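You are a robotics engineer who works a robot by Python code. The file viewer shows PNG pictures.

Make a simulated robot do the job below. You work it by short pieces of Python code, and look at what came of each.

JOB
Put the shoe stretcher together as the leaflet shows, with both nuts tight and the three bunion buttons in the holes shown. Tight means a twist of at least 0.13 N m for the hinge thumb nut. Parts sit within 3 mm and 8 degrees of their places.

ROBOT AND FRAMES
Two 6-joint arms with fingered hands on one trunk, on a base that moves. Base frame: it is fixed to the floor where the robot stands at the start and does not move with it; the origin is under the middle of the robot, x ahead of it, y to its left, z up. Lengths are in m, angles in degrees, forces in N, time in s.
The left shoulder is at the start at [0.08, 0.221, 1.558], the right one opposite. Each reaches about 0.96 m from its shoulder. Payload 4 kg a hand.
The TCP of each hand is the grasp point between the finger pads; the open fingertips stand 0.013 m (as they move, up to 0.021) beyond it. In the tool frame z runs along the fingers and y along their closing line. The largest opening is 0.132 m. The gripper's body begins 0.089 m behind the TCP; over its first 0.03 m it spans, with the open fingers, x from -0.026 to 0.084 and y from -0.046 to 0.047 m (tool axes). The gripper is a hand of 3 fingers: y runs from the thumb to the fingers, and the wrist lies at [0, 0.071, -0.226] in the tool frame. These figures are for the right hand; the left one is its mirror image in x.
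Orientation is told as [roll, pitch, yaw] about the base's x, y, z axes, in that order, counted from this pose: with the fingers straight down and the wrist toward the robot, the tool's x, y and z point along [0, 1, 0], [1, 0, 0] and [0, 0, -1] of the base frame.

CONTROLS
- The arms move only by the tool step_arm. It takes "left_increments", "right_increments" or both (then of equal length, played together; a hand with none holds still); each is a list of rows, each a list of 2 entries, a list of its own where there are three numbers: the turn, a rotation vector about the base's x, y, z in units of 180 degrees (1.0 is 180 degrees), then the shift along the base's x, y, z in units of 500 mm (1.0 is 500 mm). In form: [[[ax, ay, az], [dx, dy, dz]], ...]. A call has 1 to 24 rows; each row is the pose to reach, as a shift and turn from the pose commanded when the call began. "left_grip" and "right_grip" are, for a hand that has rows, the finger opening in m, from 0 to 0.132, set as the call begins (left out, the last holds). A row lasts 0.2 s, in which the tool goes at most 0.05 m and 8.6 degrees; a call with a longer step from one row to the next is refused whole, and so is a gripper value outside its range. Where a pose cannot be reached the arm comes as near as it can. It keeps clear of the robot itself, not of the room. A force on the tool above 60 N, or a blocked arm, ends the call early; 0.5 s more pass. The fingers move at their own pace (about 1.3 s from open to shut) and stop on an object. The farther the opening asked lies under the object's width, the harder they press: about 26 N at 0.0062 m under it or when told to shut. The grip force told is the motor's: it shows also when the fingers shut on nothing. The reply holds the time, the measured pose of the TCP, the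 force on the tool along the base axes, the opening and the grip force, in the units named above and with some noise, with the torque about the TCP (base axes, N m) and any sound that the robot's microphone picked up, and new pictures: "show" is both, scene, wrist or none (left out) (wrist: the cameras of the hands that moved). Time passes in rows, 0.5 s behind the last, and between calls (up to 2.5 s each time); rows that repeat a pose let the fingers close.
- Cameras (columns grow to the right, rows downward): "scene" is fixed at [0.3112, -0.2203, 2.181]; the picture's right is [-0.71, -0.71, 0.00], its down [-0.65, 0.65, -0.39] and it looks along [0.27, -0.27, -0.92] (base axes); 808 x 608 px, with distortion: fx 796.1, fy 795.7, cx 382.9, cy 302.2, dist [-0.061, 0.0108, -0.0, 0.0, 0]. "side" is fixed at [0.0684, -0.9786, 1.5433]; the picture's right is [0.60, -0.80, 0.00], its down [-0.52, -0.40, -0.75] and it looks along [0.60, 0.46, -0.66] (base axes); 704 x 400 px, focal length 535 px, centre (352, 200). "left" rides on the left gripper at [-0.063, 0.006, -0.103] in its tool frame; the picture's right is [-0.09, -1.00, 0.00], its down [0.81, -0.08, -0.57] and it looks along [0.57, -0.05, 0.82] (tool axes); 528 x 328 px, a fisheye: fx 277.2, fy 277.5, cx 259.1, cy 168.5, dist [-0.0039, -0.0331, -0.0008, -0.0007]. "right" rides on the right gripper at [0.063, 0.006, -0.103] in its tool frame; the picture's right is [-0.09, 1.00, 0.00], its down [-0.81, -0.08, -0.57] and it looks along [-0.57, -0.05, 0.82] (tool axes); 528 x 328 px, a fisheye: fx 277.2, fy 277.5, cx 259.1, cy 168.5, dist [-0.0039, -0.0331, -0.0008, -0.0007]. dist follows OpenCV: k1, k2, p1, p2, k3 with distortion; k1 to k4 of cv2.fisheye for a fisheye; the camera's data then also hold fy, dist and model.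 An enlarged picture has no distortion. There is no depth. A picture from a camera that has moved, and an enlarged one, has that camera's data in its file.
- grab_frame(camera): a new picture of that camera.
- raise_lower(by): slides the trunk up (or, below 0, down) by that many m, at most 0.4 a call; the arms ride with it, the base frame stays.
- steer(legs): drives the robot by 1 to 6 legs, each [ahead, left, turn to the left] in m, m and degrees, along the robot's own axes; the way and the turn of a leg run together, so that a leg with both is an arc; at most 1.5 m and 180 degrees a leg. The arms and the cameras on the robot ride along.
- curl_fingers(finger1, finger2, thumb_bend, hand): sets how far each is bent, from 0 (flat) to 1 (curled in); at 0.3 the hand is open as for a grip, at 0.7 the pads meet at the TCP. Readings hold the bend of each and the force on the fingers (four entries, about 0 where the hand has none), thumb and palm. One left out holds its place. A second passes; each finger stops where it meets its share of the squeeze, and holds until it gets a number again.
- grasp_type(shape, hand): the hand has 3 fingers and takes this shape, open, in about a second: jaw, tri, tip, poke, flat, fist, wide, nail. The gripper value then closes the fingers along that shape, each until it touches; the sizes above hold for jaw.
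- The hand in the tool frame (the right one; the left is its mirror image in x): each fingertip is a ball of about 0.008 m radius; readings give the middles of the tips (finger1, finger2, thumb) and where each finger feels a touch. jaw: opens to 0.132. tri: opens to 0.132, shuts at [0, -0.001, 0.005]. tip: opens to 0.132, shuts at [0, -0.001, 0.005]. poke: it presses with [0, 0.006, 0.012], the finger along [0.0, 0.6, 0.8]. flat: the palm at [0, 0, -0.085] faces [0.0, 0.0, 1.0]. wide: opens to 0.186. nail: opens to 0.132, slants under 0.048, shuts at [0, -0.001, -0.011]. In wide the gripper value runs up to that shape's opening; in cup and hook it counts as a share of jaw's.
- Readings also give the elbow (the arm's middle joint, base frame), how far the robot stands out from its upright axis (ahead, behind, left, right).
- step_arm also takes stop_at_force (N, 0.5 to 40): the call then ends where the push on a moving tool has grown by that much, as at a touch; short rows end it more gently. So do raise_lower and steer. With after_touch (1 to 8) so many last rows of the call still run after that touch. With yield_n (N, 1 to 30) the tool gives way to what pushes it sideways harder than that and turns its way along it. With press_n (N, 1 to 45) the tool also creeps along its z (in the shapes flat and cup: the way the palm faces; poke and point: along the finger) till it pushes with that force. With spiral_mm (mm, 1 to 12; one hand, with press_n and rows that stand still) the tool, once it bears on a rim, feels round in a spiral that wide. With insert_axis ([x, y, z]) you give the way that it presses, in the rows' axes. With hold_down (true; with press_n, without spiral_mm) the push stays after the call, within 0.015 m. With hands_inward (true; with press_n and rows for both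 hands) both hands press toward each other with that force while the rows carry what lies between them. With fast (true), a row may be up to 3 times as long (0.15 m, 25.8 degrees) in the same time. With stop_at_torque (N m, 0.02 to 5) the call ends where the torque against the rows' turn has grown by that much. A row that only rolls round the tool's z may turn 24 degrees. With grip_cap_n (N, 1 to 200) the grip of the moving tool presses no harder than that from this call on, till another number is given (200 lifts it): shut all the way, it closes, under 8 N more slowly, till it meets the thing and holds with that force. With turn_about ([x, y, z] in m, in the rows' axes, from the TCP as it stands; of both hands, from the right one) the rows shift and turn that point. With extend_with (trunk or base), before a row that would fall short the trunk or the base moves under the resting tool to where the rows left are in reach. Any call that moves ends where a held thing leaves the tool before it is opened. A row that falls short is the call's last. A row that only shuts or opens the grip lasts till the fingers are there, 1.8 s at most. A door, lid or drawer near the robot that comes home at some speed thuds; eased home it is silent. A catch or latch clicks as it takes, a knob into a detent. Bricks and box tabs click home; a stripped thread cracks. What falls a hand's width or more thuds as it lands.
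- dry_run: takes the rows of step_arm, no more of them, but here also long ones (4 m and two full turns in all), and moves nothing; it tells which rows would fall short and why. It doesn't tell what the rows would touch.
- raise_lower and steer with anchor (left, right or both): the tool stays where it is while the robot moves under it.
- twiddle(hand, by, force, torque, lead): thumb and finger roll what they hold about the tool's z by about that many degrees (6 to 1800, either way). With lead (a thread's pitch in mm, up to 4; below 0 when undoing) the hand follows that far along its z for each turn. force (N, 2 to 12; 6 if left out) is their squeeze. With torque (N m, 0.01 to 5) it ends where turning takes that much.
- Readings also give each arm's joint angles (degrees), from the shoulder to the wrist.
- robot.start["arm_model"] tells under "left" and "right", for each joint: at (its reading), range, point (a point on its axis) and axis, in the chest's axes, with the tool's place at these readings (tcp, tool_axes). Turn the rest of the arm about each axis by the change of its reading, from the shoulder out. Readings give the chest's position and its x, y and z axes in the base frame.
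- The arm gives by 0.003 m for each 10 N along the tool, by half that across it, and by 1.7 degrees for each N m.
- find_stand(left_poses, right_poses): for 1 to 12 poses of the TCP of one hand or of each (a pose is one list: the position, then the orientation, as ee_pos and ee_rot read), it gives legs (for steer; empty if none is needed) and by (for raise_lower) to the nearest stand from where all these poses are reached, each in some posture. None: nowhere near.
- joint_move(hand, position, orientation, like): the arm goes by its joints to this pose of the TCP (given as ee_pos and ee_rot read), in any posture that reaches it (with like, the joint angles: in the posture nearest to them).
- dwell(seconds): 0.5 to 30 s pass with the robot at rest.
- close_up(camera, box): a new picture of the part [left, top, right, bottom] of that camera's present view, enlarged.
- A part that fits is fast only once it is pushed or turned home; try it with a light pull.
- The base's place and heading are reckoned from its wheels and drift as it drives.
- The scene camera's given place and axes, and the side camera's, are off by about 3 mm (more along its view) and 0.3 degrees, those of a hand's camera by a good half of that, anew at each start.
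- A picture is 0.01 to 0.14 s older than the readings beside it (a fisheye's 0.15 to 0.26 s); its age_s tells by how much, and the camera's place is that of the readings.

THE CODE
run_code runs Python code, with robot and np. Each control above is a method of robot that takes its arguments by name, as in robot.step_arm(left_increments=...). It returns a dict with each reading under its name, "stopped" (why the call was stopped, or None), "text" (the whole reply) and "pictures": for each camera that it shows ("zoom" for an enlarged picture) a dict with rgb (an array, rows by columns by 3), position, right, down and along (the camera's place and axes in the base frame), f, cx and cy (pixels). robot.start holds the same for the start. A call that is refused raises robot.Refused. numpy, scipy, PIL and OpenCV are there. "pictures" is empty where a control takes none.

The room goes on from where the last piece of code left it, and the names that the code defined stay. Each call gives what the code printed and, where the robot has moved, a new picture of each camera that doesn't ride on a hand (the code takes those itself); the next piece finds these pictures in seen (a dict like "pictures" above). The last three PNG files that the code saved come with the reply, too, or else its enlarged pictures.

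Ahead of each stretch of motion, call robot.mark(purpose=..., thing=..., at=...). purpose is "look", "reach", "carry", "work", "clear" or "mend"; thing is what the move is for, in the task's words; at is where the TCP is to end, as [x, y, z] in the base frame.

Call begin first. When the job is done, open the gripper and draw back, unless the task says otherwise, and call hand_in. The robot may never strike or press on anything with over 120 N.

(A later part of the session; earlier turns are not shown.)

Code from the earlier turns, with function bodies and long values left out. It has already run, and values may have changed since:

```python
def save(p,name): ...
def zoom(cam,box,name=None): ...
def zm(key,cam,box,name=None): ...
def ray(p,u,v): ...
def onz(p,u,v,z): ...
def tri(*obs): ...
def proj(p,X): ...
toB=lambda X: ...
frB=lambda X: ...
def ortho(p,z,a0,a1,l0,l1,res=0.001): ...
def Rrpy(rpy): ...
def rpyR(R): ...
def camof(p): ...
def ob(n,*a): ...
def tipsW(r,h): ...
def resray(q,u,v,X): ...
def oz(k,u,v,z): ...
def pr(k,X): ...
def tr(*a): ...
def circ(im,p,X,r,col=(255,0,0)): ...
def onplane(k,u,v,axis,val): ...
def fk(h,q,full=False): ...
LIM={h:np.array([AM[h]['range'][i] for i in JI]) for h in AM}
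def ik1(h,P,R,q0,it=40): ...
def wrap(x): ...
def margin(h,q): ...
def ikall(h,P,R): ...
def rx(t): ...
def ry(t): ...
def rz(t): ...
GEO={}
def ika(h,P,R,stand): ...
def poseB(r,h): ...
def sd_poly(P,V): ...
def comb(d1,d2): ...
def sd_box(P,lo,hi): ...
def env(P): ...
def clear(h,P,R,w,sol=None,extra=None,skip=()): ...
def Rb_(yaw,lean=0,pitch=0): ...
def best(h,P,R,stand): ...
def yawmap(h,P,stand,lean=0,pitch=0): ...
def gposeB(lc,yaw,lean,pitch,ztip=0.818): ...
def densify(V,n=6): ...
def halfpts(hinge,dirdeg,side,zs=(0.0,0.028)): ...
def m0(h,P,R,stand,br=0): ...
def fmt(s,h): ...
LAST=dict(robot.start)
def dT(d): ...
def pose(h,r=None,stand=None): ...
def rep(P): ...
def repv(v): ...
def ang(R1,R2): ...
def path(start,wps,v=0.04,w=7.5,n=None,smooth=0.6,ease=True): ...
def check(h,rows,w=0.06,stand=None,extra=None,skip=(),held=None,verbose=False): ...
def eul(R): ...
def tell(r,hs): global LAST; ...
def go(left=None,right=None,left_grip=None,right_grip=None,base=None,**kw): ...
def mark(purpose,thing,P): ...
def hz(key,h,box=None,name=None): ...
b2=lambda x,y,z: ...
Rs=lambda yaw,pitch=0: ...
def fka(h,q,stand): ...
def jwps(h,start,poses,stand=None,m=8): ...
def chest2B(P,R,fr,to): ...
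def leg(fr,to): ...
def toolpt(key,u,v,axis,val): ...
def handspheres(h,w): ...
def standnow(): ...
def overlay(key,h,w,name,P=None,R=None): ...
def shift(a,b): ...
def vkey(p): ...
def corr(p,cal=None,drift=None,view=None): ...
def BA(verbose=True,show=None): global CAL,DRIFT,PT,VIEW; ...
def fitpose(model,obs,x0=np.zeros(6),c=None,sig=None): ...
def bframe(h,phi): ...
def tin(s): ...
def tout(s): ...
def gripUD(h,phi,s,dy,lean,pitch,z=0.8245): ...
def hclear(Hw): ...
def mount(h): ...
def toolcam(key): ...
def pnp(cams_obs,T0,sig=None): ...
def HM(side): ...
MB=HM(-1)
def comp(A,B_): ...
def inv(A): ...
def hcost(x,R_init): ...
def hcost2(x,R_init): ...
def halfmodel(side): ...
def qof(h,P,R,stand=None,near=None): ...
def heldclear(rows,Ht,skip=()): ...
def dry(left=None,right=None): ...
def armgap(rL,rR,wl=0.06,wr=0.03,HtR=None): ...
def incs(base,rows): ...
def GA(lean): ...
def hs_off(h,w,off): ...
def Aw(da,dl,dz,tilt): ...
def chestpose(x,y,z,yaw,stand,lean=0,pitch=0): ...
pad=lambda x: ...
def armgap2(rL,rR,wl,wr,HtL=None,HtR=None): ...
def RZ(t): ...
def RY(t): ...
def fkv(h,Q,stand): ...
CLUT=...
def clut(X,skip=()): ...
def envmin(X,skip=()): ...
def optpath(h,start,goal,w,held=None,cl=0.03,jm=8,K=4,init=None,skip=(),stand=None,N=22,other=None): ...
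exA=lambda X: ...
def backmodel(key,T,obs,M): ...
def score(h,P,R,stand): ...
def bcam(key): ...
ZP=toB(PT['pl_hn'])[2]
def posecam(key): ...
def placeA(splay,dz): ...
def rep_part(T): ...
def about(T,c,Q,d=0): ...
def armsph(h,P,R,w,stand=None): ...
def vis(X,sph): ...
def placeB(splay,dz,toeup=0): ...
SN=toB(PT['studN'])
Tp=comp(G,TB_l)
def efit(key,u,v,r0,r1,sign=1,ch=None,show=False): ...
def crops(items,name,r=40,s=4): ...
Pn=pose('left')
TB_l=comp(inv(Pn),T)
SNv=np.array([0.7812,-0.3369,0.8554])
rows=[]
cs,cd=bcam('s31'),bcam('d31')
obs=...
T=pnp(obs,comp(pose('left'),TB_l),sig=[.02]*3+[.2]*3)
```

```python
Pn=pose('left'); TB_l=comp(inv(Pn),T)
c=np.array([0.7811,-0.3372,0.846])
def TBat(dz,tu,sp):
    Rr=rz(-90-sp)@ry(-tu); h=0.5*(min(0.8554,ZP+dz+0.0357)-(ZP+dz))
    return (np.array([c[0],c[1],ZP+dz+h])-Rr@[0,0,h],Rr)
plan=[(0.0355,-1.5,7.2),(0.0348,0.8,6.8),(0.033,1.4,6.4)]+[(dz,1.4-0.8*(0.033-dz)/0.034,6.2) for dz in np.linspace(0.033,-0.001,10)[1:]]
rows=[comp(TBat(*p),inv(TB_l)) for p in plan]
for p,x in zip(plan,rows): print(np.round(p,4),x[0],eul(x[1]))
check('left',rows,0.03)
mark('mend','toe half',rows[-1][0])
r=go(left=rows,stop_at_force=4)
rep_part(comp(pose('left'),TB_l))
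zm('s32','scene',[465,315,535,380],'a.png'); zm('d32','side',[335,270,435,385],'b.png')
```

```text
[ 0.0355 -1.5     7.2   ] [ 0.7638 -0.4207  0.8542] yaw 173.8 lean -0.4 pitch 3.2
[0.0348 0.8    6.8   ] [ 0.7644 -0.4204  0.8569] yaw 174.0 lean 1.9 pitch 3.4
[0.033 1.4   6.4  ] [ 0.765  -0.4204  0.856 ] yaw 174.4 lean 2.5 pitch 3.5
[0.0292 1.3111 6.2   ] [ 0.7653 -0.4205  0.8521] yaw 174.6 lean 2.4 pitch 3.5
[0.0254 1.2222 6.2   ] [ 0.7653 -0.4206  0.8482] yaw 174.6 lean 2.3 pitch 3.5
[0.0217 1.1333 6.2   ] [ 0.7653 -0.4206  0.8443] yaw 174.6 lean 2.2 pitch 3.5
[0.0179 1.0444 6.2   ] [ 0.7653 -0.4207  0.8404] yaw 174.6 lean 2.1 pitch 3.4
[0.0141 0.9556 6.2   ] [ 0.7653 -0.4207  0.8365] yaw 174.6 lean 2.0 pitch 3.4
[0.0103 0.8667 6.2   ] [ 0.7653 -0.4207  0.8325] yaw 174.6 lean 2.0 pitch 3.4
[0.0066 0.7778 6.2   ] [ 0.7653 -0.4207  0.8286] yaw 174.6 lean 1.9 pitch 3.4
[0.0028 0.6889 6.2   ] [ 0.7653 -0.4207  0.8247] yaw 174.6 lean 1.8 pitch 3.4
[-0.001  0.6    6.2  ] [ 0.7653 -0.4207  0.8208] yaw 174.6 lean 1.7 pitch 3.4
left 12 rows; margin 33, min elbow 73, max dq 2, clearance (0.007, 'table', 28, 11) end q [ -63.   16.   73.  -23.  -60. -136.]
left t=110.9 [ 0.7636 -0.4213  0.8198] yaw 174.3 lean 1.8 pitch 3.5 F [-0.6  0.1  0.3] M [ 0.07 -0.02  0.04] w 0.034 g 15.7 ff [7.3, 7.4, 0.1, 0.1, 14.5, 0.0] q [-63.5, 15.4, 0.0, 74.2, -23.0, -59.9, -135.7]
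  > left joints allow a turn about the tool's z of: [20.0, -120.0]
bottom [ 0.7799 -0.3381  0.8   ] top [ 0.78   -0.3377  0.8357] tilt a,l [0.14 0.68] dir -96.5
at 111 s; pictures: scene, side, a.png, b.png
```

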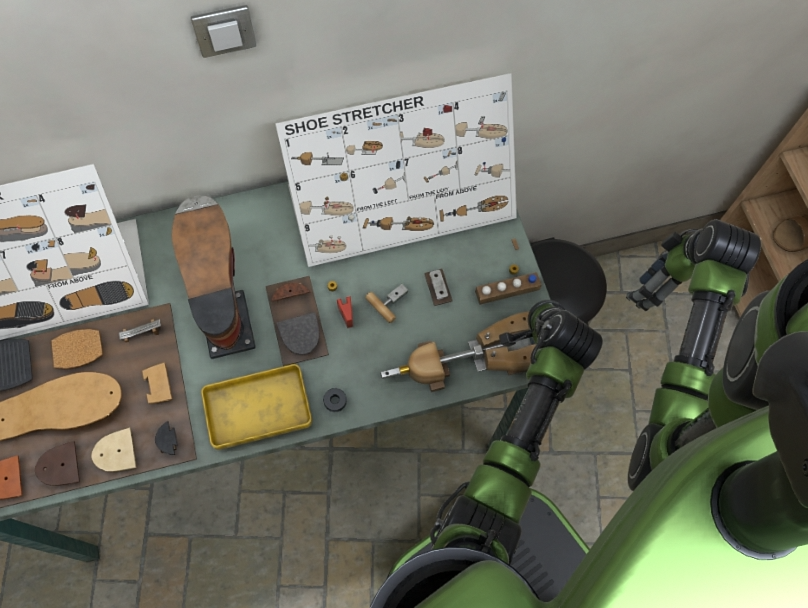

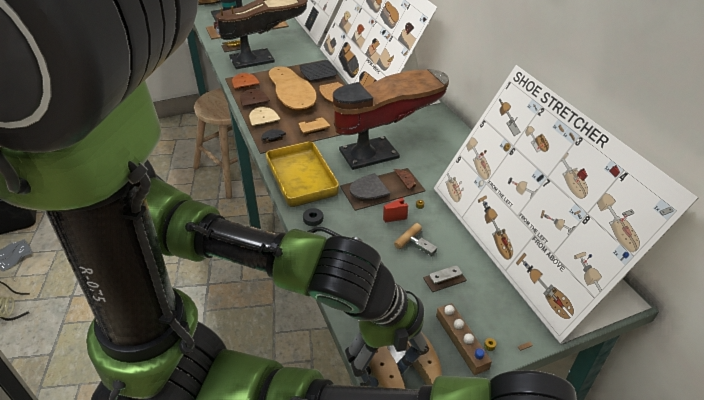

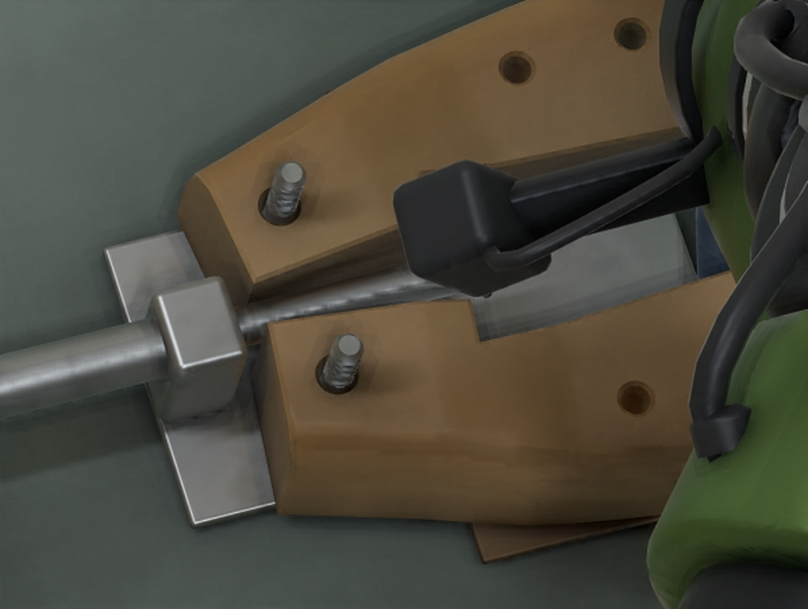

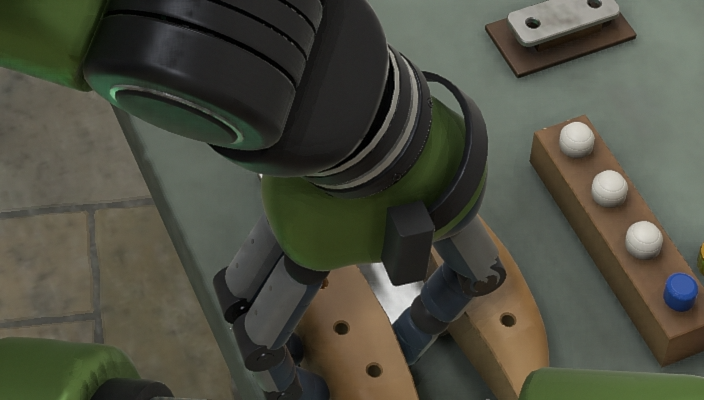

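```python
cs,cd=bcam('s32'),bcam('d32')
e2,e3=efit('d32',341,327,5,12),efit('d32',374,370,5,12); print(e2,e3)
obs=[(cs,MB['ht'],338.5,374),(cs,MB['t1'],636,397.5),(cs,MB['cit'],270,324),(cs,MB['nt'],468,299),(cs,MB['nit'],481,342),(cs,MB['cob'],277,514),(cd,MB['t2'],e2[0],e2[1]),(cd,MB['t3'],e3[0]+.4,e3[1])]
T=pnp(obs,comp(pose('left'),TB_l),sig=[.02]*3+[.2]*3); rep_part(T)
print(oz('s32',292.5,171.5,0.8558),oz('s32',349.5,344.5,0.8556))
hz('l32','left',None,'b.png')
crops([('s32',338.5,374),('s32',636,397.5),('s32',270,324),('s32',468,299),('s32',481,342),('s32',277,514),('s32',292.5,171.5),('s32',349.5,344.5)],'a.png',r=32)
```

```text
(341.1, 327.1, 14.5, 15.2, 0.3) (373.3, 370.5, 11.8, 15.9, 0.22)
pnp rms 0.22 mm, sd [0.2 0.3 0.5] [0.4 0.4 0.1]
bottom [ 0.781  -0.3365  0.8025] top [ 0.7813 -0.3364  0.8382] tilt a,l [0.43 0.21] dir -96.4
[ 0.8172 -0.3364  0.8558] [ 0.7812 -0.3363  0.8556]
at 111 s; pictures: b.png, a.png
```

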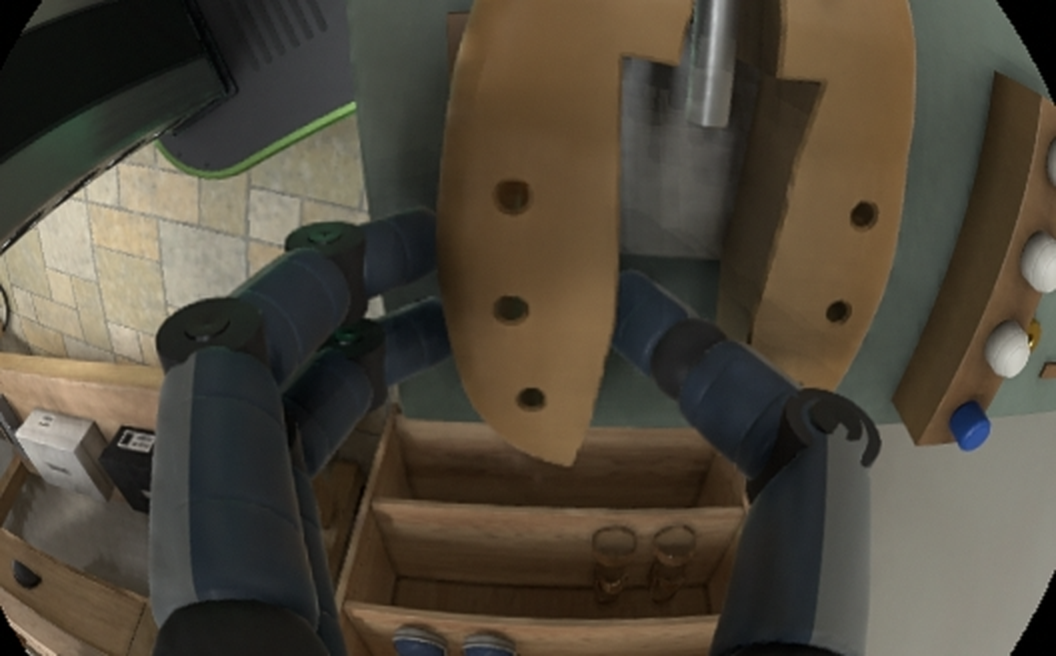

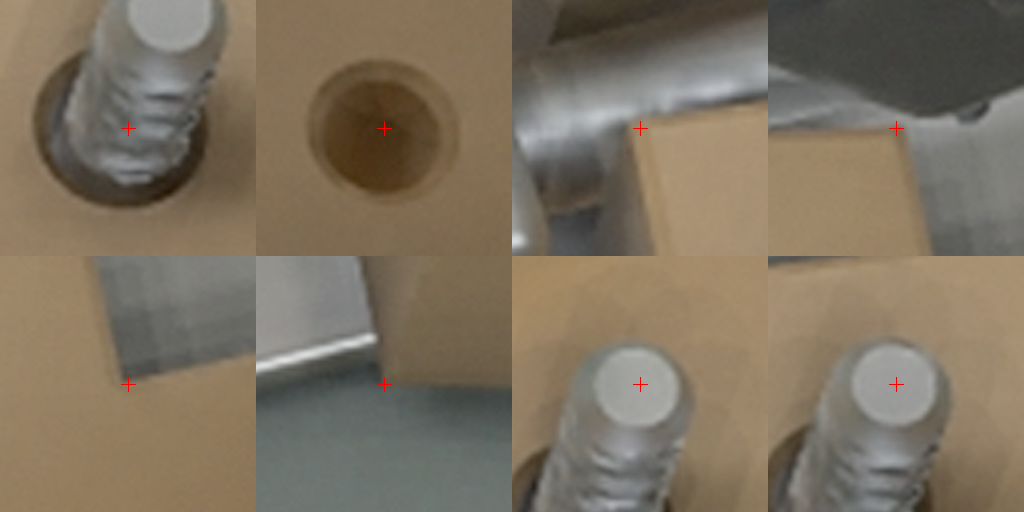

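```python
TBnow=T
SF=np.array([0.8172,-0.3364,0.8558]); SN=np.array([0.7812,-0.3363,0.8556]); AC=0.7992
zm('lf3','scene',[395,95,515,185],'a.png'); zm('lfF','scene',[425,170,520,240],'b.png'); zm('w33','scene',[322,275,392,332],'c.png')
st=standnow(); print(st)
for h,y0 in (('left',-90),('right',90),('left',90),('right',-90)):
    print(h,y0)
    for tl in (-30,-20,-10,0,10,20,30):
        R1=Rb_(y0,0,tl); R2=rz(90)@R1
        print(tl,fmt(m0(h,[0.935,-0.103,0.836],R1,st),h),fmt(m0(h,[AC,-0.39,0.846],R2,st),h),eul(R2))
```

```text
(0.35667028875882056, -0.3190406050819601, 20.843599493478347, 1.4420660899295077)
left -90
-30  42[-32  16  70 -48 -73 -59]    none    yaw -0.0 lean -30.0 pitch -0.0
-20  36[-31  22  64 -44 -79 -67]    none    yaw -0.0 lean -20.0 pitch -0.0
-10  31[-30  29  55 -41 -84 -72]    none    yaw -0.0 lean -10.0 pitch -0.0
0  29[-30  39  38 -40 -86 -75]   3[ -51   42   35   21 -111   32] yaw 0.0 lean -0.0 pitch -0.0
10    none      2[ -48   36   44   27 -112   27] yaw -0.0 lean 10.0 pitch 0.0
20    none      3[ -45   33   49   33 -112   20] yaw -0.0 lean 20.0 pitch 0.0
30    none      4[ -41   31   49   38 -110   13] yaw -0.0 lean 30.0 pitch 0.0
right 90
-30  16[-35  33  43 -43 -99 -21]  -5[ 23 -25 114  32 -50 177] yaw 180.0 lean -30.0 pitch -0.0
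-20  15[ -32   37   39  -37 -100  -28]   2[  13  -25  116   13  -50 -170] yaw 180.0 lean -20.0 pitch -0.0
-10  16[-29  45  26 -31 -98 -33]  13[   4  -23  117   -4  -53 -158] yaw 180.0 lean -10.0 pitch -0.0
0    none     22[  -5  -21  116  -19  -59 -150] yaw 180.0 lean -0.0 pitch -0.0
10    none     26[ -13  -18  113  -30  -67 -145] yaw 180.0 lean 10.0 pitch 0.0
20    none     28[ -19  -15  109  -40  -74 -143] yaw 180.0 lean 20.0 pitch 0.0
30    none     28[ -24  -11  103  -47  -81 -143] yaw 180.0 lean 30.0 pitch 0.0
left 90
-30  45[-15  15  71  47 -69  62]  38[ -69   33   45  -50  -74 -130] yaw 180.0 lean -30.0 pitch -0.0
-20  38[-15  21  66  43 -76  70]  39[ -66   26   59  -43  -71 -133] yaw 180.0 lean -20.0 pitch -0.0
-10  33[-15  28  56  41 -82  76]  38[ -63   21   69  -35  -68 -134] yaw 180.0 lean -10.0 pitch -0.0
0  30[-16  37  41  40 -84  79]  37[ -60   16   76  -27  -62 -135] yaw 180.0 lean -0.0 pitch -0.0
10    none     36[ -56   13   81  -18  -56 -136] yaw 180.0 lean 10.0 pitch 0.0
20    none     33[ -52    9   84   -8  -50 -138] yaw 180.0 lean 20.0 pitch 0.0
30    none     28[ -48    7   84    4  -43 -143] yaw 180.0 lean 30.0 pitch 0.0
right -90
-30  54[-25  11  77  15 -41 118] -17[  22   -3   95   30 -133    0] yaw -0.0 lean -30.0 pitch -0.0
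-20  54[-22  15  74  22 -50 117] -17[  16   -3   98   25 -133    8] yaw -0.0 lean -20.0 pitch -0.0
-10  54[-19  20  69  29 -58 118] -18[  10   -2   99   20 -134   16] yaw -0.0 lean -10.0 pitch -0.0
0  50[-16  25  61  35 -64 118] -20[   4   -1   98   15 -135   23] yaw 0.0 lean -0.0 pitch -0.0
10  46[-14  33  49  40 -69 117] -21[  -1    1   95   10 -137   30] yaw -0.0 lean 10.0 pitch 0.0
20  23[-12  44  26  47 -69 112] -23[  -6    4   91    5 -138   37] yaw -0.0 lean 20.0 pitch 0.0
30    none    -24[ -10    6   84    0 -139   43] yaw -0.0 lean 30.0 pitch 0.0
at 111 s; pictures: a.png, b.png, c.png
```

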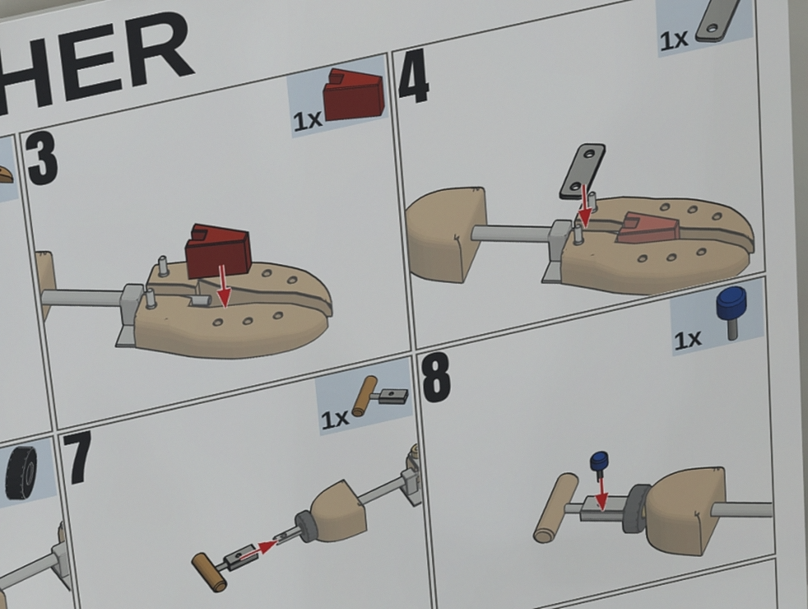

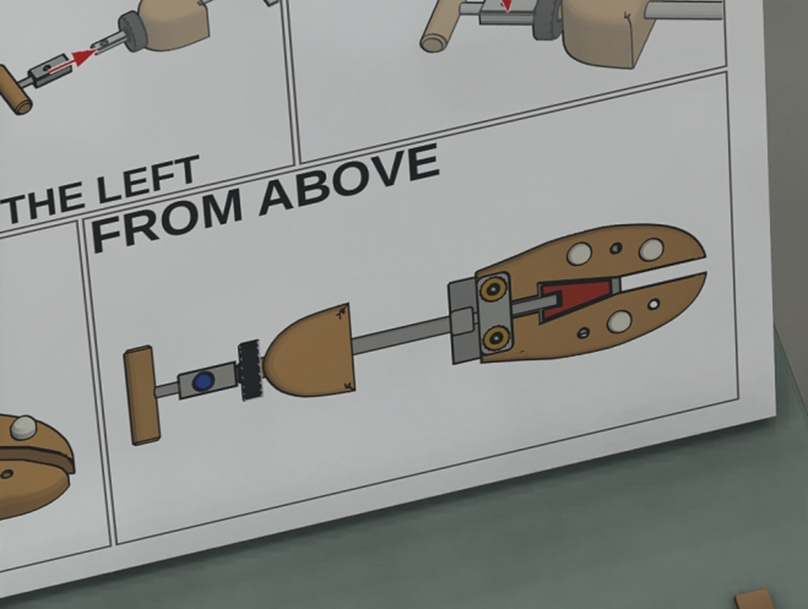

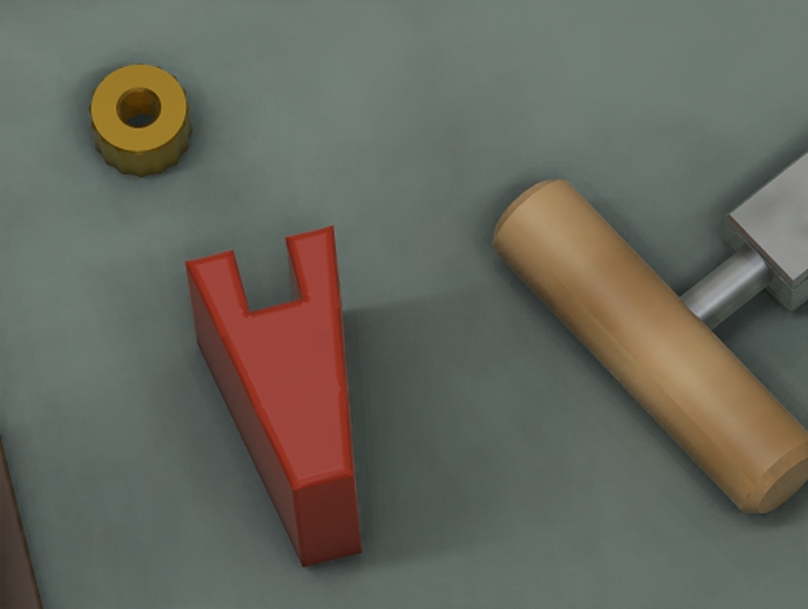

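```python
st=standnow()
pts={'linkpick':[0.949,-0.285,0.818],'linkplace':[AC,-0.3364,0.85],'SF':[*SF[:2],0.852],'SN':[*SN[:2],0.852],'nut1':[1.0,-0.0906,0.81],'nut2':[0.946,-0.4345,0.81],'b2':[0.909,-0.395,0.833],'hole':[0.81,-0.42,0.84],'pinhole':[0.799,-0.146,0.84],'pin':[0.909,-0.4545,0.835],'ring':[0.782,-0.044,0.81],'handle':[0.95,-0.2,0.812]}
yaws=list(range(-180,180,15))
print('%-16s'%'',' '.join('%4d'%y for y in yaws))
for h in ('left','right'):
    for k,P in pts.items():
        print('%-16s'%(h[0]+' '+k),' '.join('%4d'%score(h,P,Rb_(y),st) for y in yaws))
for h,y in (('left',-90),('right',90),('left',-105),('right',105)):
    for p in (-30,-20,-10,0,10,20):
        print(h,y,p,fmt(m0(h,pts['linkpick'],Rb_(y,0,p),st),h),fmt(m0(h,pts['linkplace'],Rb_(y,0,p),st),h))
print(LAST['stands out'] if 'stands out' in LAST else [k for k in LAST])
print(LIM)
```

```text
-180 -165 -150 -135 -120 -105  -90  -75  -60  -45  -30  -15    0   15   30   45   60   75   90  105  120  135  150  165
l linkpick         23   23   15  -99  -99  -99  -99  -99  -99  -99  -99  -99  -99  -99  -99  -99  -99  -99  -99    8   19   25   11   -1
l linkplace        30   45   36   28   19   11    5    0   -3   -6   -6   -6   -4    0    4   11   19   27   36   44   31   13   -7   11
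l SF               29   46   38   29   21   13    7    2   -1   -3   -3   -3   -1    1    6   12   19   27   36   44   33   14   -5   10
l SN               31   43   35   26   17    9    2   -2   -6   -9  -10   -9   -6   -2    3   10   18   26   35   44   30   11   -7   13
l nut1             -6   15    8  -99  -99  -99  -99  -99  -99  -99  -99  -99  -99  -99  -99  -99  -99  -99  -99  -99  -99  -99    9   15
l nut2            -99  -99  -99  -99  -99  -99  -99  -99  -99  -99  -99  -99  -99  -99  -99  -99  -99  -99  -99  -99  -99  -99  -99  -99
l b2               25   19    6  -99  -99  -99  -99  -99  -99  -99  -99  -99  -99  -99  -99  -99  -99  -99    4   18   25   17   -6   15
l hole             40   43   38   30   23   17    1  -99  -99  -99  -99  -99  -99  -99   15   23   29   37   45   43   25    4    1   22
l pinhole           3   23   40   38   29   20   12    4   -2   -7  -11  -13  -13  -11   -7   -1    4   12   21   30   39   39   22    1
l pin             -99  -99  -99  -99  -99  -99  -99  -99  -99  -99  -99  -99  -99  -99  -99  -99  -99  -99  -99  -99    6   12   -1   10
l ring              0    6   27   45   41   31   22   14    6    0   -4   -8   -9   -9   -7   -3    1    8   16   25   34   44   40   21
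l handle           10   32   28   20    7  -99  -99  -99  -99  -99  -99  -99  -99  -99  -99  -99  -99  -99  -99   15   24   30   22   -1
r linkpick         28    7   -1   20   38   45   36   27   19   12    5    0   -2   -4   -4   -3    0    3    9   16   24   32   41   45
r linkplace        31   12   -6   15   22   24   29   19   10    1   -6  -12  -18  -21  -22  -20  -17  -11   -5    2   11   21   31   33
r SF               29    9   -4   17   26   29   28   18    9    0   -6  -13  -18  -21  -22  -20  -16  -11   -4    3   12   22   32   34
r SN               31   15   -7   13   20   21   24   20   10    1   -6  -12  -18  -21  -22  -21  -18  -13   -6    1   10   19   29   32
r nut1             12   19    9    2   21   15  -99  -99  -99  -99  -99  -99  -99  -99  -99  -99  -99  -99  -99  -99  -99  -99  -99  -99
r nut2              4    2   24   42   43   33   24   16    8    1   -3   -6   -8   -8   -7   -3    1    7   15   24   33   42   43   25
r b2               12   -6   14   33   43   33   24   15    6    0   -6  -11  -14  -15  -14  -11   -6    0    7   16   25   34   44   31
r hole             14   -6    8    8   11   17   21   11    2   -5  -11  -16  -20  -21  -19  -16  -11   -4    3   12   22   27   23   19
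r pinhole          40   37   19    0    5   25   42   38   28   19   11    3   -2   -7  -11  -13  -12  -10   -6   -1    5   13   22   31
r pin               0    5   25   42   37   28   18    9    1   -5  -10  -14  -16  -16  -13   -9   -3    3   11   20   30   39   39   21
r ring             43   50   33   13   -6   16   36   50   42   33   25   19   14   11    5  -99  -99  -99    7   11   14   20   27   35
r handle           39   20   -2    8   29   47   45   36   28   21   15   12    6  -99  -99  -99  -99   11   13   18   24   32   40   49
left -90 -30  36[-50  34  38 -50 -77 -36]  15[ -65   13   76  -48 -100  -39]
left -90 -20  21[-48  44  24 -45 -77 -41]  11[ -62   18   73  -42 -104  -47]
left -90 -10    none      7[ -59   23   67  -38 -107  -54]
left -90 0    none      5[ -57   29   58  -34 -110  -59]
left -90 10    none      4[ -54   36   45  -29 -110  -63]
left -90 20    none       none   
right 90 -30  20[-20   9  77 -48 -94 -38]   7[ -32  -14  106  -47 -108  -35]
right 90 -20  16[-17  13  74 -43 -99 -47]   3[ -26  -10  106  -42 -111  -46]
right 90 -10  12[ -14   18   69  -38 -103  -55]   0[ -22   -6  104  -39 -116  -55]
right 90 0   9[ -12   24   61  -34 -106  -61]  -5[ -18   -2  100  -36 -120  -64]
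right 90 10   8[ -10   31   48  -31 -107  -65]  -9[ -14    3   94  -33 -124  -71]
right 90 20  13[  -8   45   21  -27 -101  -66] -12[ -11    8   86  -31 -128  -77]
left -105 -30  40[-51  31  42 -57 -72 -45]  21[-66  11  77 -54 -93 -50]
left -105 -20  32[-49  37  34 -51 -74 -53]  18[-63  15  75 -48 -97 -59]
left -105 -10    none     14[ -60   20   71  -43 -100  -66]
left -105 0    none     11[ -58   25   64  -38 -103  -72]
left -105 10    none     10[ -55   32   53  -33 -105  -77]
left -105 20    none     12[ -53   42   34  -29 -103  -79]
right 105 -30  26[-21   7  78 -55 -88 -48]  13[ -34  -15  106  -54 -102  -46]
right 105 -20  23[-18  10  76 -48 -92 -58]  10[ -28  -12  107  -48 -104  -57]
right 105 -10  19[-15  15  72 -43 -95 -66]   7[ -23   -9  105  -43 -108  -67]
right 105 0  16[-13  21  66 -38 -99 -73]   2[ -19   -4  102  -39 -112  -76]
right 105 10  14[ -10   27   55  -34 -101  -78]  -1[ -15    1   97  -35 -116  -83]
right 105 20  14[  -8   36   38  -30 -100  -81]  -5[ -12    6   90  -32 -120  -89]
[0.41, 0.29, 0.315, 0.551]
{'left': array([[-107.,  107.],
       [ -66.,  124.],
       [   2.,  147.],
       [-164.,  164.],
       [-115.,  115.],
       [-172.,  172.]]), 'right': array([[-107.,  107.],
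       [ -66.,  124.],
       [   2.,  147.],
       [-164.,  164.],
       [-115.,  115.],
       [-172.,  172.]])}
at 111 s; pictures: none, as the robot has not moved
```

```python
cases=[('right',[0.935,-0.103,0.836],Rb_(92,0,-4)),('right',[0.935,-0.103,0.836],Rb_(92,0,-10)),('right',[AC,-0.39,0.846],Rb_(182,-4)),('right',[AC,-0.39,0.846],Rb_(182,-10)),('right',[AC,-0.39,0.90],Rb_(182,-10)),('right',[AC,-0.40,0.82],Rb_(180,0)),
('left',pts['linkpick'],Rb_(180)),('left',pts['linkplace'],Rb_(180)),('left',pts['nut1'],Rb_(200)),('left',[1.0,-0.09,0.85],Rb_(200)),('right',pts['nut2'],Rb_(140)),('left',pts['SF'],Rb_(225)),('right',pts['SN'],Rb_(140))]
for dz in (0,-0.04,-0.08,0.03):
    s2=(st[0],st[1],st[2],st[3]+dz); print(dz,[round(score(h,P,R,s2)) for h,P,R in cases],[ (None if m0(h,P,R,s2) is None else int(m0(h,P,R,s2)[0][2])) for h,P,R in cases])
zm('lk','side',[400,255,480,300],'a.png'); zm('lk2','scene',[405,262,470,311],'b.png'); zm('w33d','side',[368,190,440,231],'c.png')
print(GEO['left'],LAST['trunk travel'] if 'trunk travel' in LAST else '')
```

```text
0 [-99, 9, 16, 11, 10, 20, 23, 31, 14, 24, 46, 30, 23] [None, 27, 116, 117, 126, 112, 45, 84, 31, 46, 88, 70, 110]
-0.04 [8, 7, 15, 10, 10, 19, 20, 28, 24, 21, 40, 24, 18] [35, 43, 123, 123, 132, 119, 56, 90, 46, 56, 94, 77, 116]
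-0.08 [0, 1, 13, 10, 10, 17, 17, 25, 21, 18, 35, 19, 13] [47, 53, 129, 129, 137, 125, 64, 95, 56, 63, 101, 82, 122]
0.03 [-99, -99, 18, 11, 11, 21, 16, 33, -99, 18, 50, 34, 27] [None, None, 111, 111, 121, 106, 33, 78, None, 36, 82, 64, 105]
{'sh': array([0.0745, 0.2221, 0.0001]), 'u': array([ 0.038, -0.375]), 'f': array([-0.0379, -0.342 ]), 'R0': array([[-0.0002,  0.766 ,  0.6429],
       [ 1.    ,  0.0002,  0.0001],
       [-0.0001,  0.6429, -0.766 ]]), 's': 1}
at 111 s; pictures: a.png, b.png, c.png
```

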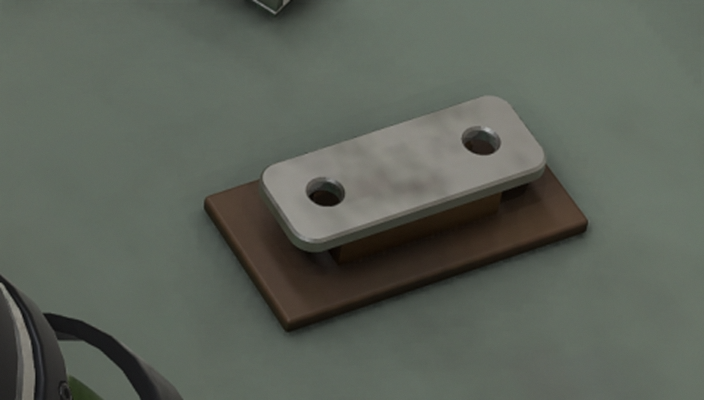

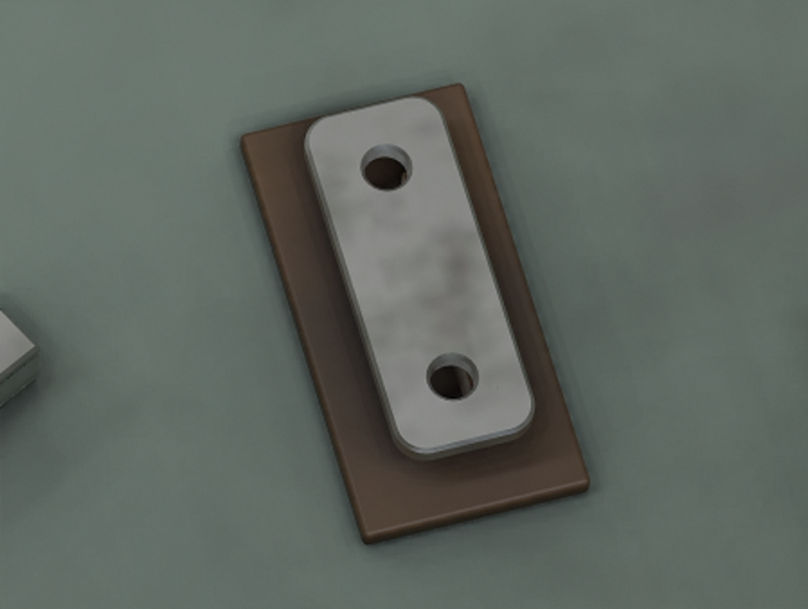

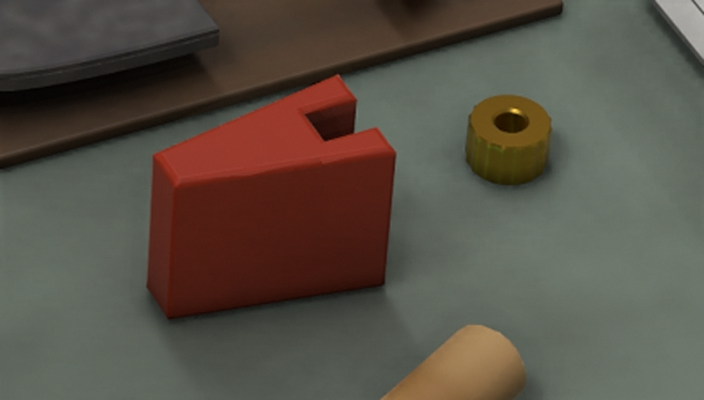

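```python
W={}
for k,(a_,b_) in {'tL':((294,486),(153,156)),'tR':((352,472),(176,183)),'bL':((187,262),(339,74)),'bR':((333,227),(395,153)),'sR':((286,238),(377,128)),'sL':((233,251),(355,98)),'dL':((250,314),(303,113)),'dR':((302,301),(325,140)),'uR':((361,552),(168,318)),'uL':((304,567),(147,288))}.items():
    W[k],e=tr('w33',*a_,'w33d',*b_); print(k,W[k],np.round(e,4))
bk=(W['bL']+W['bR'])/2; tp=(W['tL']+W['tR'])/2; print(bk,tp,np.degrees(np.arctan2(*(tp-bk)[[1,0]])))
print(tr('lk2',386,166,'lk',481,140),tr('lk2',452,376,'lk',325,191))
```

```text
tL [ 0.9119 -0.0991  0.8379] [0.45 0.45]
tR [ 0.9119 -0.1093  0.8388] [0.09 0.09]
bL [ 0.9572 -0.0911  0.8384] [0.11 0.11]
bR [ 0.9573 -0.117   0.8379] [0.02 0.02]
sR [ 0.9574 -0.1087  0.8378] [0.01 0.01]
sL [ 0.957  -0.0992  0.8385] [0.03 0.03]
dL [ 0.945  -0.0993  0.8384] [0.08 0.08]
dR [ 0.9453 -0.1086  0.8384] [0.27 0.27]
uR [ 0.9117 -0.1094  0.8014] [0.1 0.1]
uL [ 0.9117 -0.0991  0.8011] [0.1 0.1]
[ 0.9573 -0.1041  0.8381] [ 0.9119 -0.1042  0.8383] -179.82752337713598
(array([ 0.9668, -0.2853,  0.8173]), [0.07, 0.07]) (array([ 0.9308, -0.2852,  0.8173]), [0.05, 0.05])
at 111 s; pictures: none, as the robot has not moved
```

```python
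TW=(np.array([0.9573,-0.1041,0.8012]),rz(180.17))
MW={'bR':[0,0.013,0.037],'bL':[0,-0.013,0.037],'tR':[0.0454,0.0051,0.037],'tL':[0.0454,-0.0051,0.037],'sR':[0,0.0047,0.037],'sL':[0,-0.0047,0.037],'dR':[0.0121,0.0047,0.037],'dL':[0.0121,-0.0047,0.037],
    'uR':[0.0454,0.0051,0],'uL':[0.0454,-0.0051,0],'vR':[0,0.013,0],'vL':[0,-0.013,0]}
MW={k:np.array(v) for k,v in MW.items()}
print({k:(TW[0]+TW[1]@MW[k]-W[k]).round(4).tolist() for k in W})
CLUT['half']=([0.74,-0.476,0.79],[0.856,-0.325,0.838])
def gaps(rL,rR,wl,wr):
    m=max(len(rL),len(rR)); rL=list(rL)+[rL[-1]]*(m-len(rL)); rR=list(rR)+[rR[-1]]*(m-len(rR)); out=[]; st_=standnow()
    for a_,b_ in zip(rL,rR):
        A=armsph('left',*a_,wl,st_);B_=armsph('right',*b_,wr,st_); out.append((np.linalg.norm(A[:,None,:3]-B_[None,:,:3],axis=2)-A[:,3,None]-B_[None,:,3]).min())
    return np.round(out,3)
Rg=Rb_(90.2,0,-12); Pg=np.array([0.9573-0.022,-0.1041,0.8382-0.0055])-Rg@[0,0,0.005]
sL,sR=pose('left'),pose('right')
parkL=(np.array([0.725,-0.10,0.915]),Rb_(180,5,-5))
rL=path(sL,[(sL[0]+[0,0,0.035],sL[1]),(sL[0]+[-0.005,0.02,0.085],sL[1]),parkL],v=0.04)
pre=(Pg+[-0.008,0,0.045],Rb_(90.2,0,-14))
mid=optpath('right',sR,pre,0.052,cl=0.045)
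rR=path(sR,mid+[(Pg,Rg)],v=0.035,w=7)
print(len(rL),len(rR)); check('left',rL,0.042,extra=clut,skip=('half',)); check('right',rR,0.052,extra=clut,skip=('wedge',),verbose=True)
for d in (0,2,4): print(d,gaps(rL,[sR]*d+rR,0.042,0.052))
print(vis([0.935,-0.104,0.838],armsph('left',*parkL,0.042)),vis([AC,-0.39,0.83],armsph('left',*parkL,0.042)))
```

```text
{'tL': [0.0, -0.0, 0.0003], 'tR': [0.0, -0.0001, -0.0006], 'bL': [0.0, 0.0, -0.0002], 'bR': [0.0001, -0.0001, 0.0003], 'sR': [-0.0001, -0.0001, 0.0004], 'sL': [0.0003, -0.0002, -0.0003], 'dL': [0.0002, -0.0001, -0.0002], 'dR': [-0.0001, -0.0003, -0.0002], 'uR': [0.0002, 0.0, -0.0002], 'uL': [0.0002, -0.0, 0.0001]}
opt cost 7.8 minclear(mid) 0.045 column 0.133
12 21
left 12 rows; margin -7, min elbow 77, max dq 7, clearance (0.0256, 'table', 28, 0) end q [ -20.  -14.  121.    4.  -62. -179.]
0 [ 0.8306 -0.6085  0.8866] [  53.   -8.  112.   11.  -80. -159.] 13 (0.1093, 'half', 22) [ 0.49 -0.49  1.07]
1 [ 0.8525 -0.5841  0.8895] [  49.   -6.  109.   13.  -82. -156.] 16 (0.0933, 'half', 22) [ 0.51 -0.5   1.07]
2 [ 0.8727 -0.5585  0.8933] [  46.   -3.  107.   15.  -83. -153.] 19 (0.0804, 'half', 22) [ 0.52 -0.5   1.07]
3 [ 0.8913 -0.5317  0.8971] [  42.   -1.  104.   16.  -83. -149.] 23 (0.0704, 'half', 16) [ 0.54 -0.51  1.07]
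4 [ 0.9082 -0.5036  0.9002] [  38.    1.  102.   16.  -83. -145.] 27 (0.0571, 'rack', 28) [ 0.55 -0.51  1.07]
5 [ 0.9228 -0.4743  0.9022] [  34.    2.  101.   16.  -83. -140.] 32 (0.0449, 'rack', 28) [ 0.56 -0.51  1.07]
6 [ 0.9347 -0.4437  0.9034] [  30.    3.  100.   15.  -82. -134.] 33 (0.0478, 'rack', 28) [ 0.56 -0.5   1.07]
7 [ 0.9436 -0.4121  0.9039] [  26.    3.   99.   13.  -80. -126.] 35 (0.0528, 'rack', 28) [ 0.57 -0.5   1.07]
8 [ 0.9498 -0.3799  0.9041] [  21.    3.   99.   10.  -80. -118.] 35 (0.056, 'rack', 28) [ 0.57 -0.5   1.07]
9 [ 0.9537 -0.3472  0.9045] [  16.    4.   99.    6.  -80. -109.] 35 (0.0576, 'rack', 28) [ 0.57 -0.49  1.07]
10 [ 0.9558 -0.3145  0.9056] [  10.    5.   98.    1.  -83. -100.] 32 (0.0603, 'rack', 28) [ 0.58 -0.48  1.07]
11 [ 0.9568 -0.2823  0.9081] [  3.   8.  97.  -6. -88. -92.] 27 (0.06, 'link', 28) [ 0.59 -0.47  1.08]
12 [ 0.9572 -0.252   0.9112] [ -3.  11.  95. -12. -93. -84.] 22 (0.0647, 'link', 28) [ 0.61 -0.45  1.08]
13 [ 0.9568 -0.2235  0.9133] [ -9.  15.  91. -18. -98. -77.] 17 (0.0705, 'link', 28) [ 0.62 -0.43  1.09]
14 [ 0.9552 -0.1954  0.9122] [ -14.   18.   86.  -23. -102.  -69.] 13 (0.0713, 'handle', 28) [ 0.64 -0.41  1.1 ]
15 [ 0.9517 -0.1677  0.9066] [ -19.   23.   78.  -28. -106.  -62.] 9 (0.0684, 'handle', 28) [ 0.65 -0.38  1.11]
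16 [ 0.9453 -0.1417  0.8977] [ -24.   27.   70.  -31. -108.  -54.] 7 (0.0624, 'handle', 28) [ 0.65 -0.35  1.13]
17 [ 0.9362 -0.1198  0.8876] [ -28.   32.   60.  -34. -109.  -46.] 6 (0.0553, 'handle', 28) [ 0.66 -0.32  1.14]
18 [ 0.9305 -0.1069  0.871 ] [ -30.   36.   49.  -34. -108.  -39.] 7 (0.0402, 'matR', 16) [ 0.67 -0.3   1.16]
19 [ 0.9323 -0.1044  0.8501] [ -30.   39.   39.  -33. -104.  -35.] 11 (0.0206, 'matR', 16) [ 0.68 -0.29  1.18]
20 [ 0.9343 -0.1041  0.8376] [ -30.   42.   32.  -33. -100.  -33.] 15 (0.0092, 'handle', 28) [ 0.69 -0.28  1.19]
right 21 rows; margin 6, min elbow 32, max dq 11, clearance (0.0092, 'handle', 28, 20) end q [ -30.   42.   32.  -33. -100.  -33.]
0 [0.083 0.082 0.094 0.112 0.134 0.158 0.183 0.207 0.217 0.225 0.223 0.21  0.187 0.166 0.148 0.116 0.08  0.049 0.034 0.04  0.047]
2 [0.088 0.093 0.107 0.125 0.146 0.17  0.195 0.221 0.25  0.273 0.276 0.263 0.236 0.21  0.187 0.166 0.148 0.116 0.08  0.049 0.034 0.04  0.047]
4 [0.088 0.093 0.11  0.132 0.154 0.177 0.201 0.228 0.257 0.287 0.302 0.302 0.29  0.263 0.236 0.21  0.187 0.166 0.148 0.116 0.08  0.049 0.034 0.04
 0.047]
{'scene': 0.082, 'side': 0.145} {'scene': 0.175, 'side': 0.297}
at 111 s; pictures: none, as the robot has not moved
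```

```python
parkL=(np.array([0.69,-0.10,0.92]),Rb_(203,3,0))
rL=path(sL,[(sL[0]+[0,0,0.035],sL[1]),(sL[0]+[-0.008,0.025,0.085],rz(3)@sL[1]),parkL],v=0.036)
pre=(Pg+[-0.008,-0.003,0.04],Rb_(94,0,-16))
mid=optpath('right',sR,pre,0.052,cl=0.04,jm=12)
rR=path(sR,mid+[(Pg+[-0.002,0,0.015],Rg),(Pg,Rg)],v=0.037,w=7.3)
print(len(rL),len(rR)); check('left',rL,0.042,extra=clut,skip=('half',)); check('right',rR,0.052,extra=clut,skip=('wedge',))
print(gaps(rL,rR,0.042,0.052))
print(np.array([r_[0] for r_ in rL]).round(3)[:6]); print(np.array([r_[0] for r_ in rR]).round(3)[-6:])
dry(rL,rR)
```

```text
opt cost 8.1 minclear(mid) 0.037 column 0.133
13 20
left 13 rows; margin 22, min elbow 77, max dq 7, clearance (0.024, 'table', 28, 0) end q [ -28.  -15.  124.  -17.  -74. -150.]
right 20 rows; margin 8, min elbow 32, max dq 11, clearance (0.0092, 'handle', 28, 19) end q [ -30.   42.   32.  -33. -100.  -33.]
[0.083 0.079 0.084 0.096 0.11  0.126 0.14  0.155 0.168 0.18  0.189 0.187 0.172 0.143 0.116 0.09  0.065 0.049 0.048 0.049]
[[ 0.763 -0.42   0.838]
 [ 0.761 -0.412  0.87 ]
 [ 0.756 -0.395  0.895]
 [ 0.749 -0.368  0.905]
 [ 0.742 -0.336  0.908]
 [ 0.735 -0.303  0.91 ]]
[[ 0.979 -0.189  0.902]
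 [ 0.965 -0.158  0.896]
 [ 0.948 -0.131  0.886]
 [ 0.934 -0.111  0.87 ]
 [ 0.933 -0.105  0.85 ]
 [ 0.934 -0.104  0.838]]
every row is in reach
at 111 s; pictures: scene, side
```

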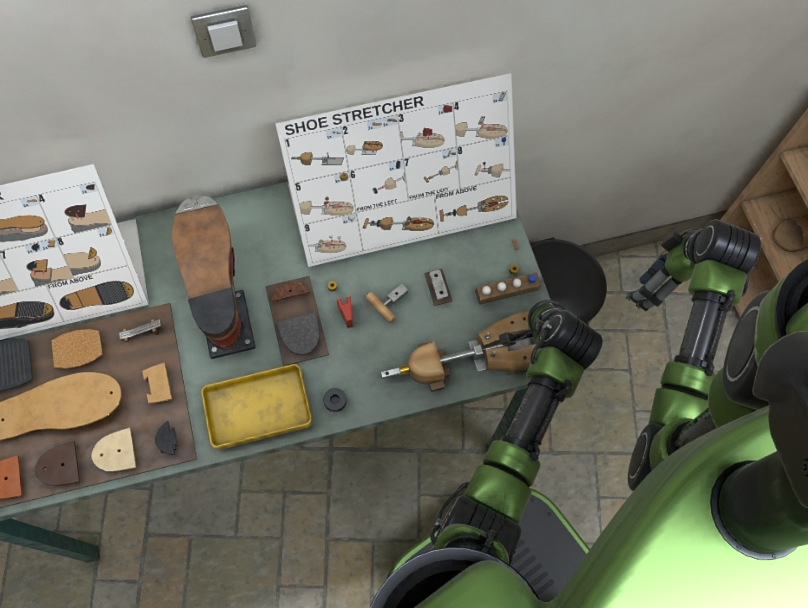

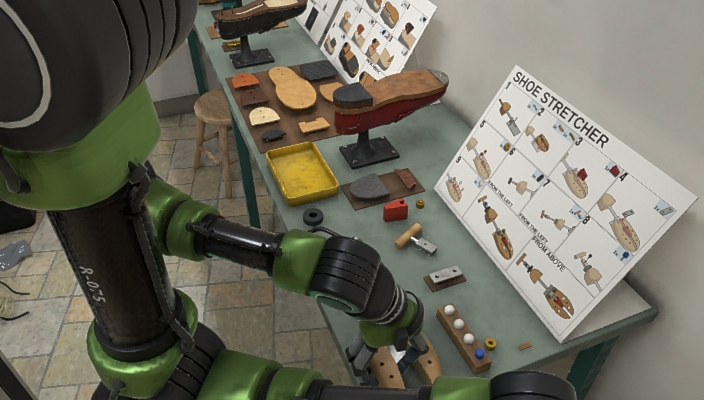

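```python
mark('clear','toe half',parkL[0])
go(left=[sL],left_grip=0.042,base={'left':sL})
mark('reach','red wedge',Pg)
r=go(left=rL,right=rR,right_grip=0.052,base={'left':sL,'right':sR})
hz('r34','right',None,'a.png'); zm('s34','scene',[465,305,565,380],'b.png'); zm('d34','side',[335,290,455,400],'c.png')
```

```text
left t=112.2 [ 0.7637 -0.4215  0.82  ] yaw 174.4 lean 1.9 pitch 3.6 F [ 0.2 -0.6 -0.6] M [ 0.   -0.02 -0.01] w 0.041 g 0.2 ff [0.1, 0.0, 0.0, 0.1, 0.1, 0.0] q [-63.5, 15.4, 0.0, 74.2, -22.9, -59.8, -135.8]
  > left joints allow a turn about the tool's z of: [20.0, -120.0]
left t=117.4 [ 0.6898 -0.0979  0.9184] yaw -157.0 lean 2.7 pitch -0.1 F [ 0.6 -0.4 -0.6] M [0.02 0.01 0.01] w 0.0416 g 0.1 ff [0.1, 0.0, 0.1, 0.0, 0.0, 0.0] q [-28.1, -15.9, 0.0, 124.7, -17.5, -73.7, -149.2]
right t=117.4 [ 0.9352 -0.1017  0.8384] yaw 90.1 lean 0.4 pitch -12.2 F [-0.7  0.8 -0.5] M [ 0.01 -0.03  0.01] w 0.0512 g 0.2 ff [0.0, 0.0, 0.0, 0.0, 0.0, 0.0] q [-30.3, 40.8, 0.0, 34.6, -33.0, -101.6, -33.6]
  > left joints allow a turn about the tool's z of: [10.0, -50.0]
  > right joints allow a turn about the tool's z of: [210.0, -130.0]
at 117 s; pictures: scene, side, a.png, b.png, c.png
```

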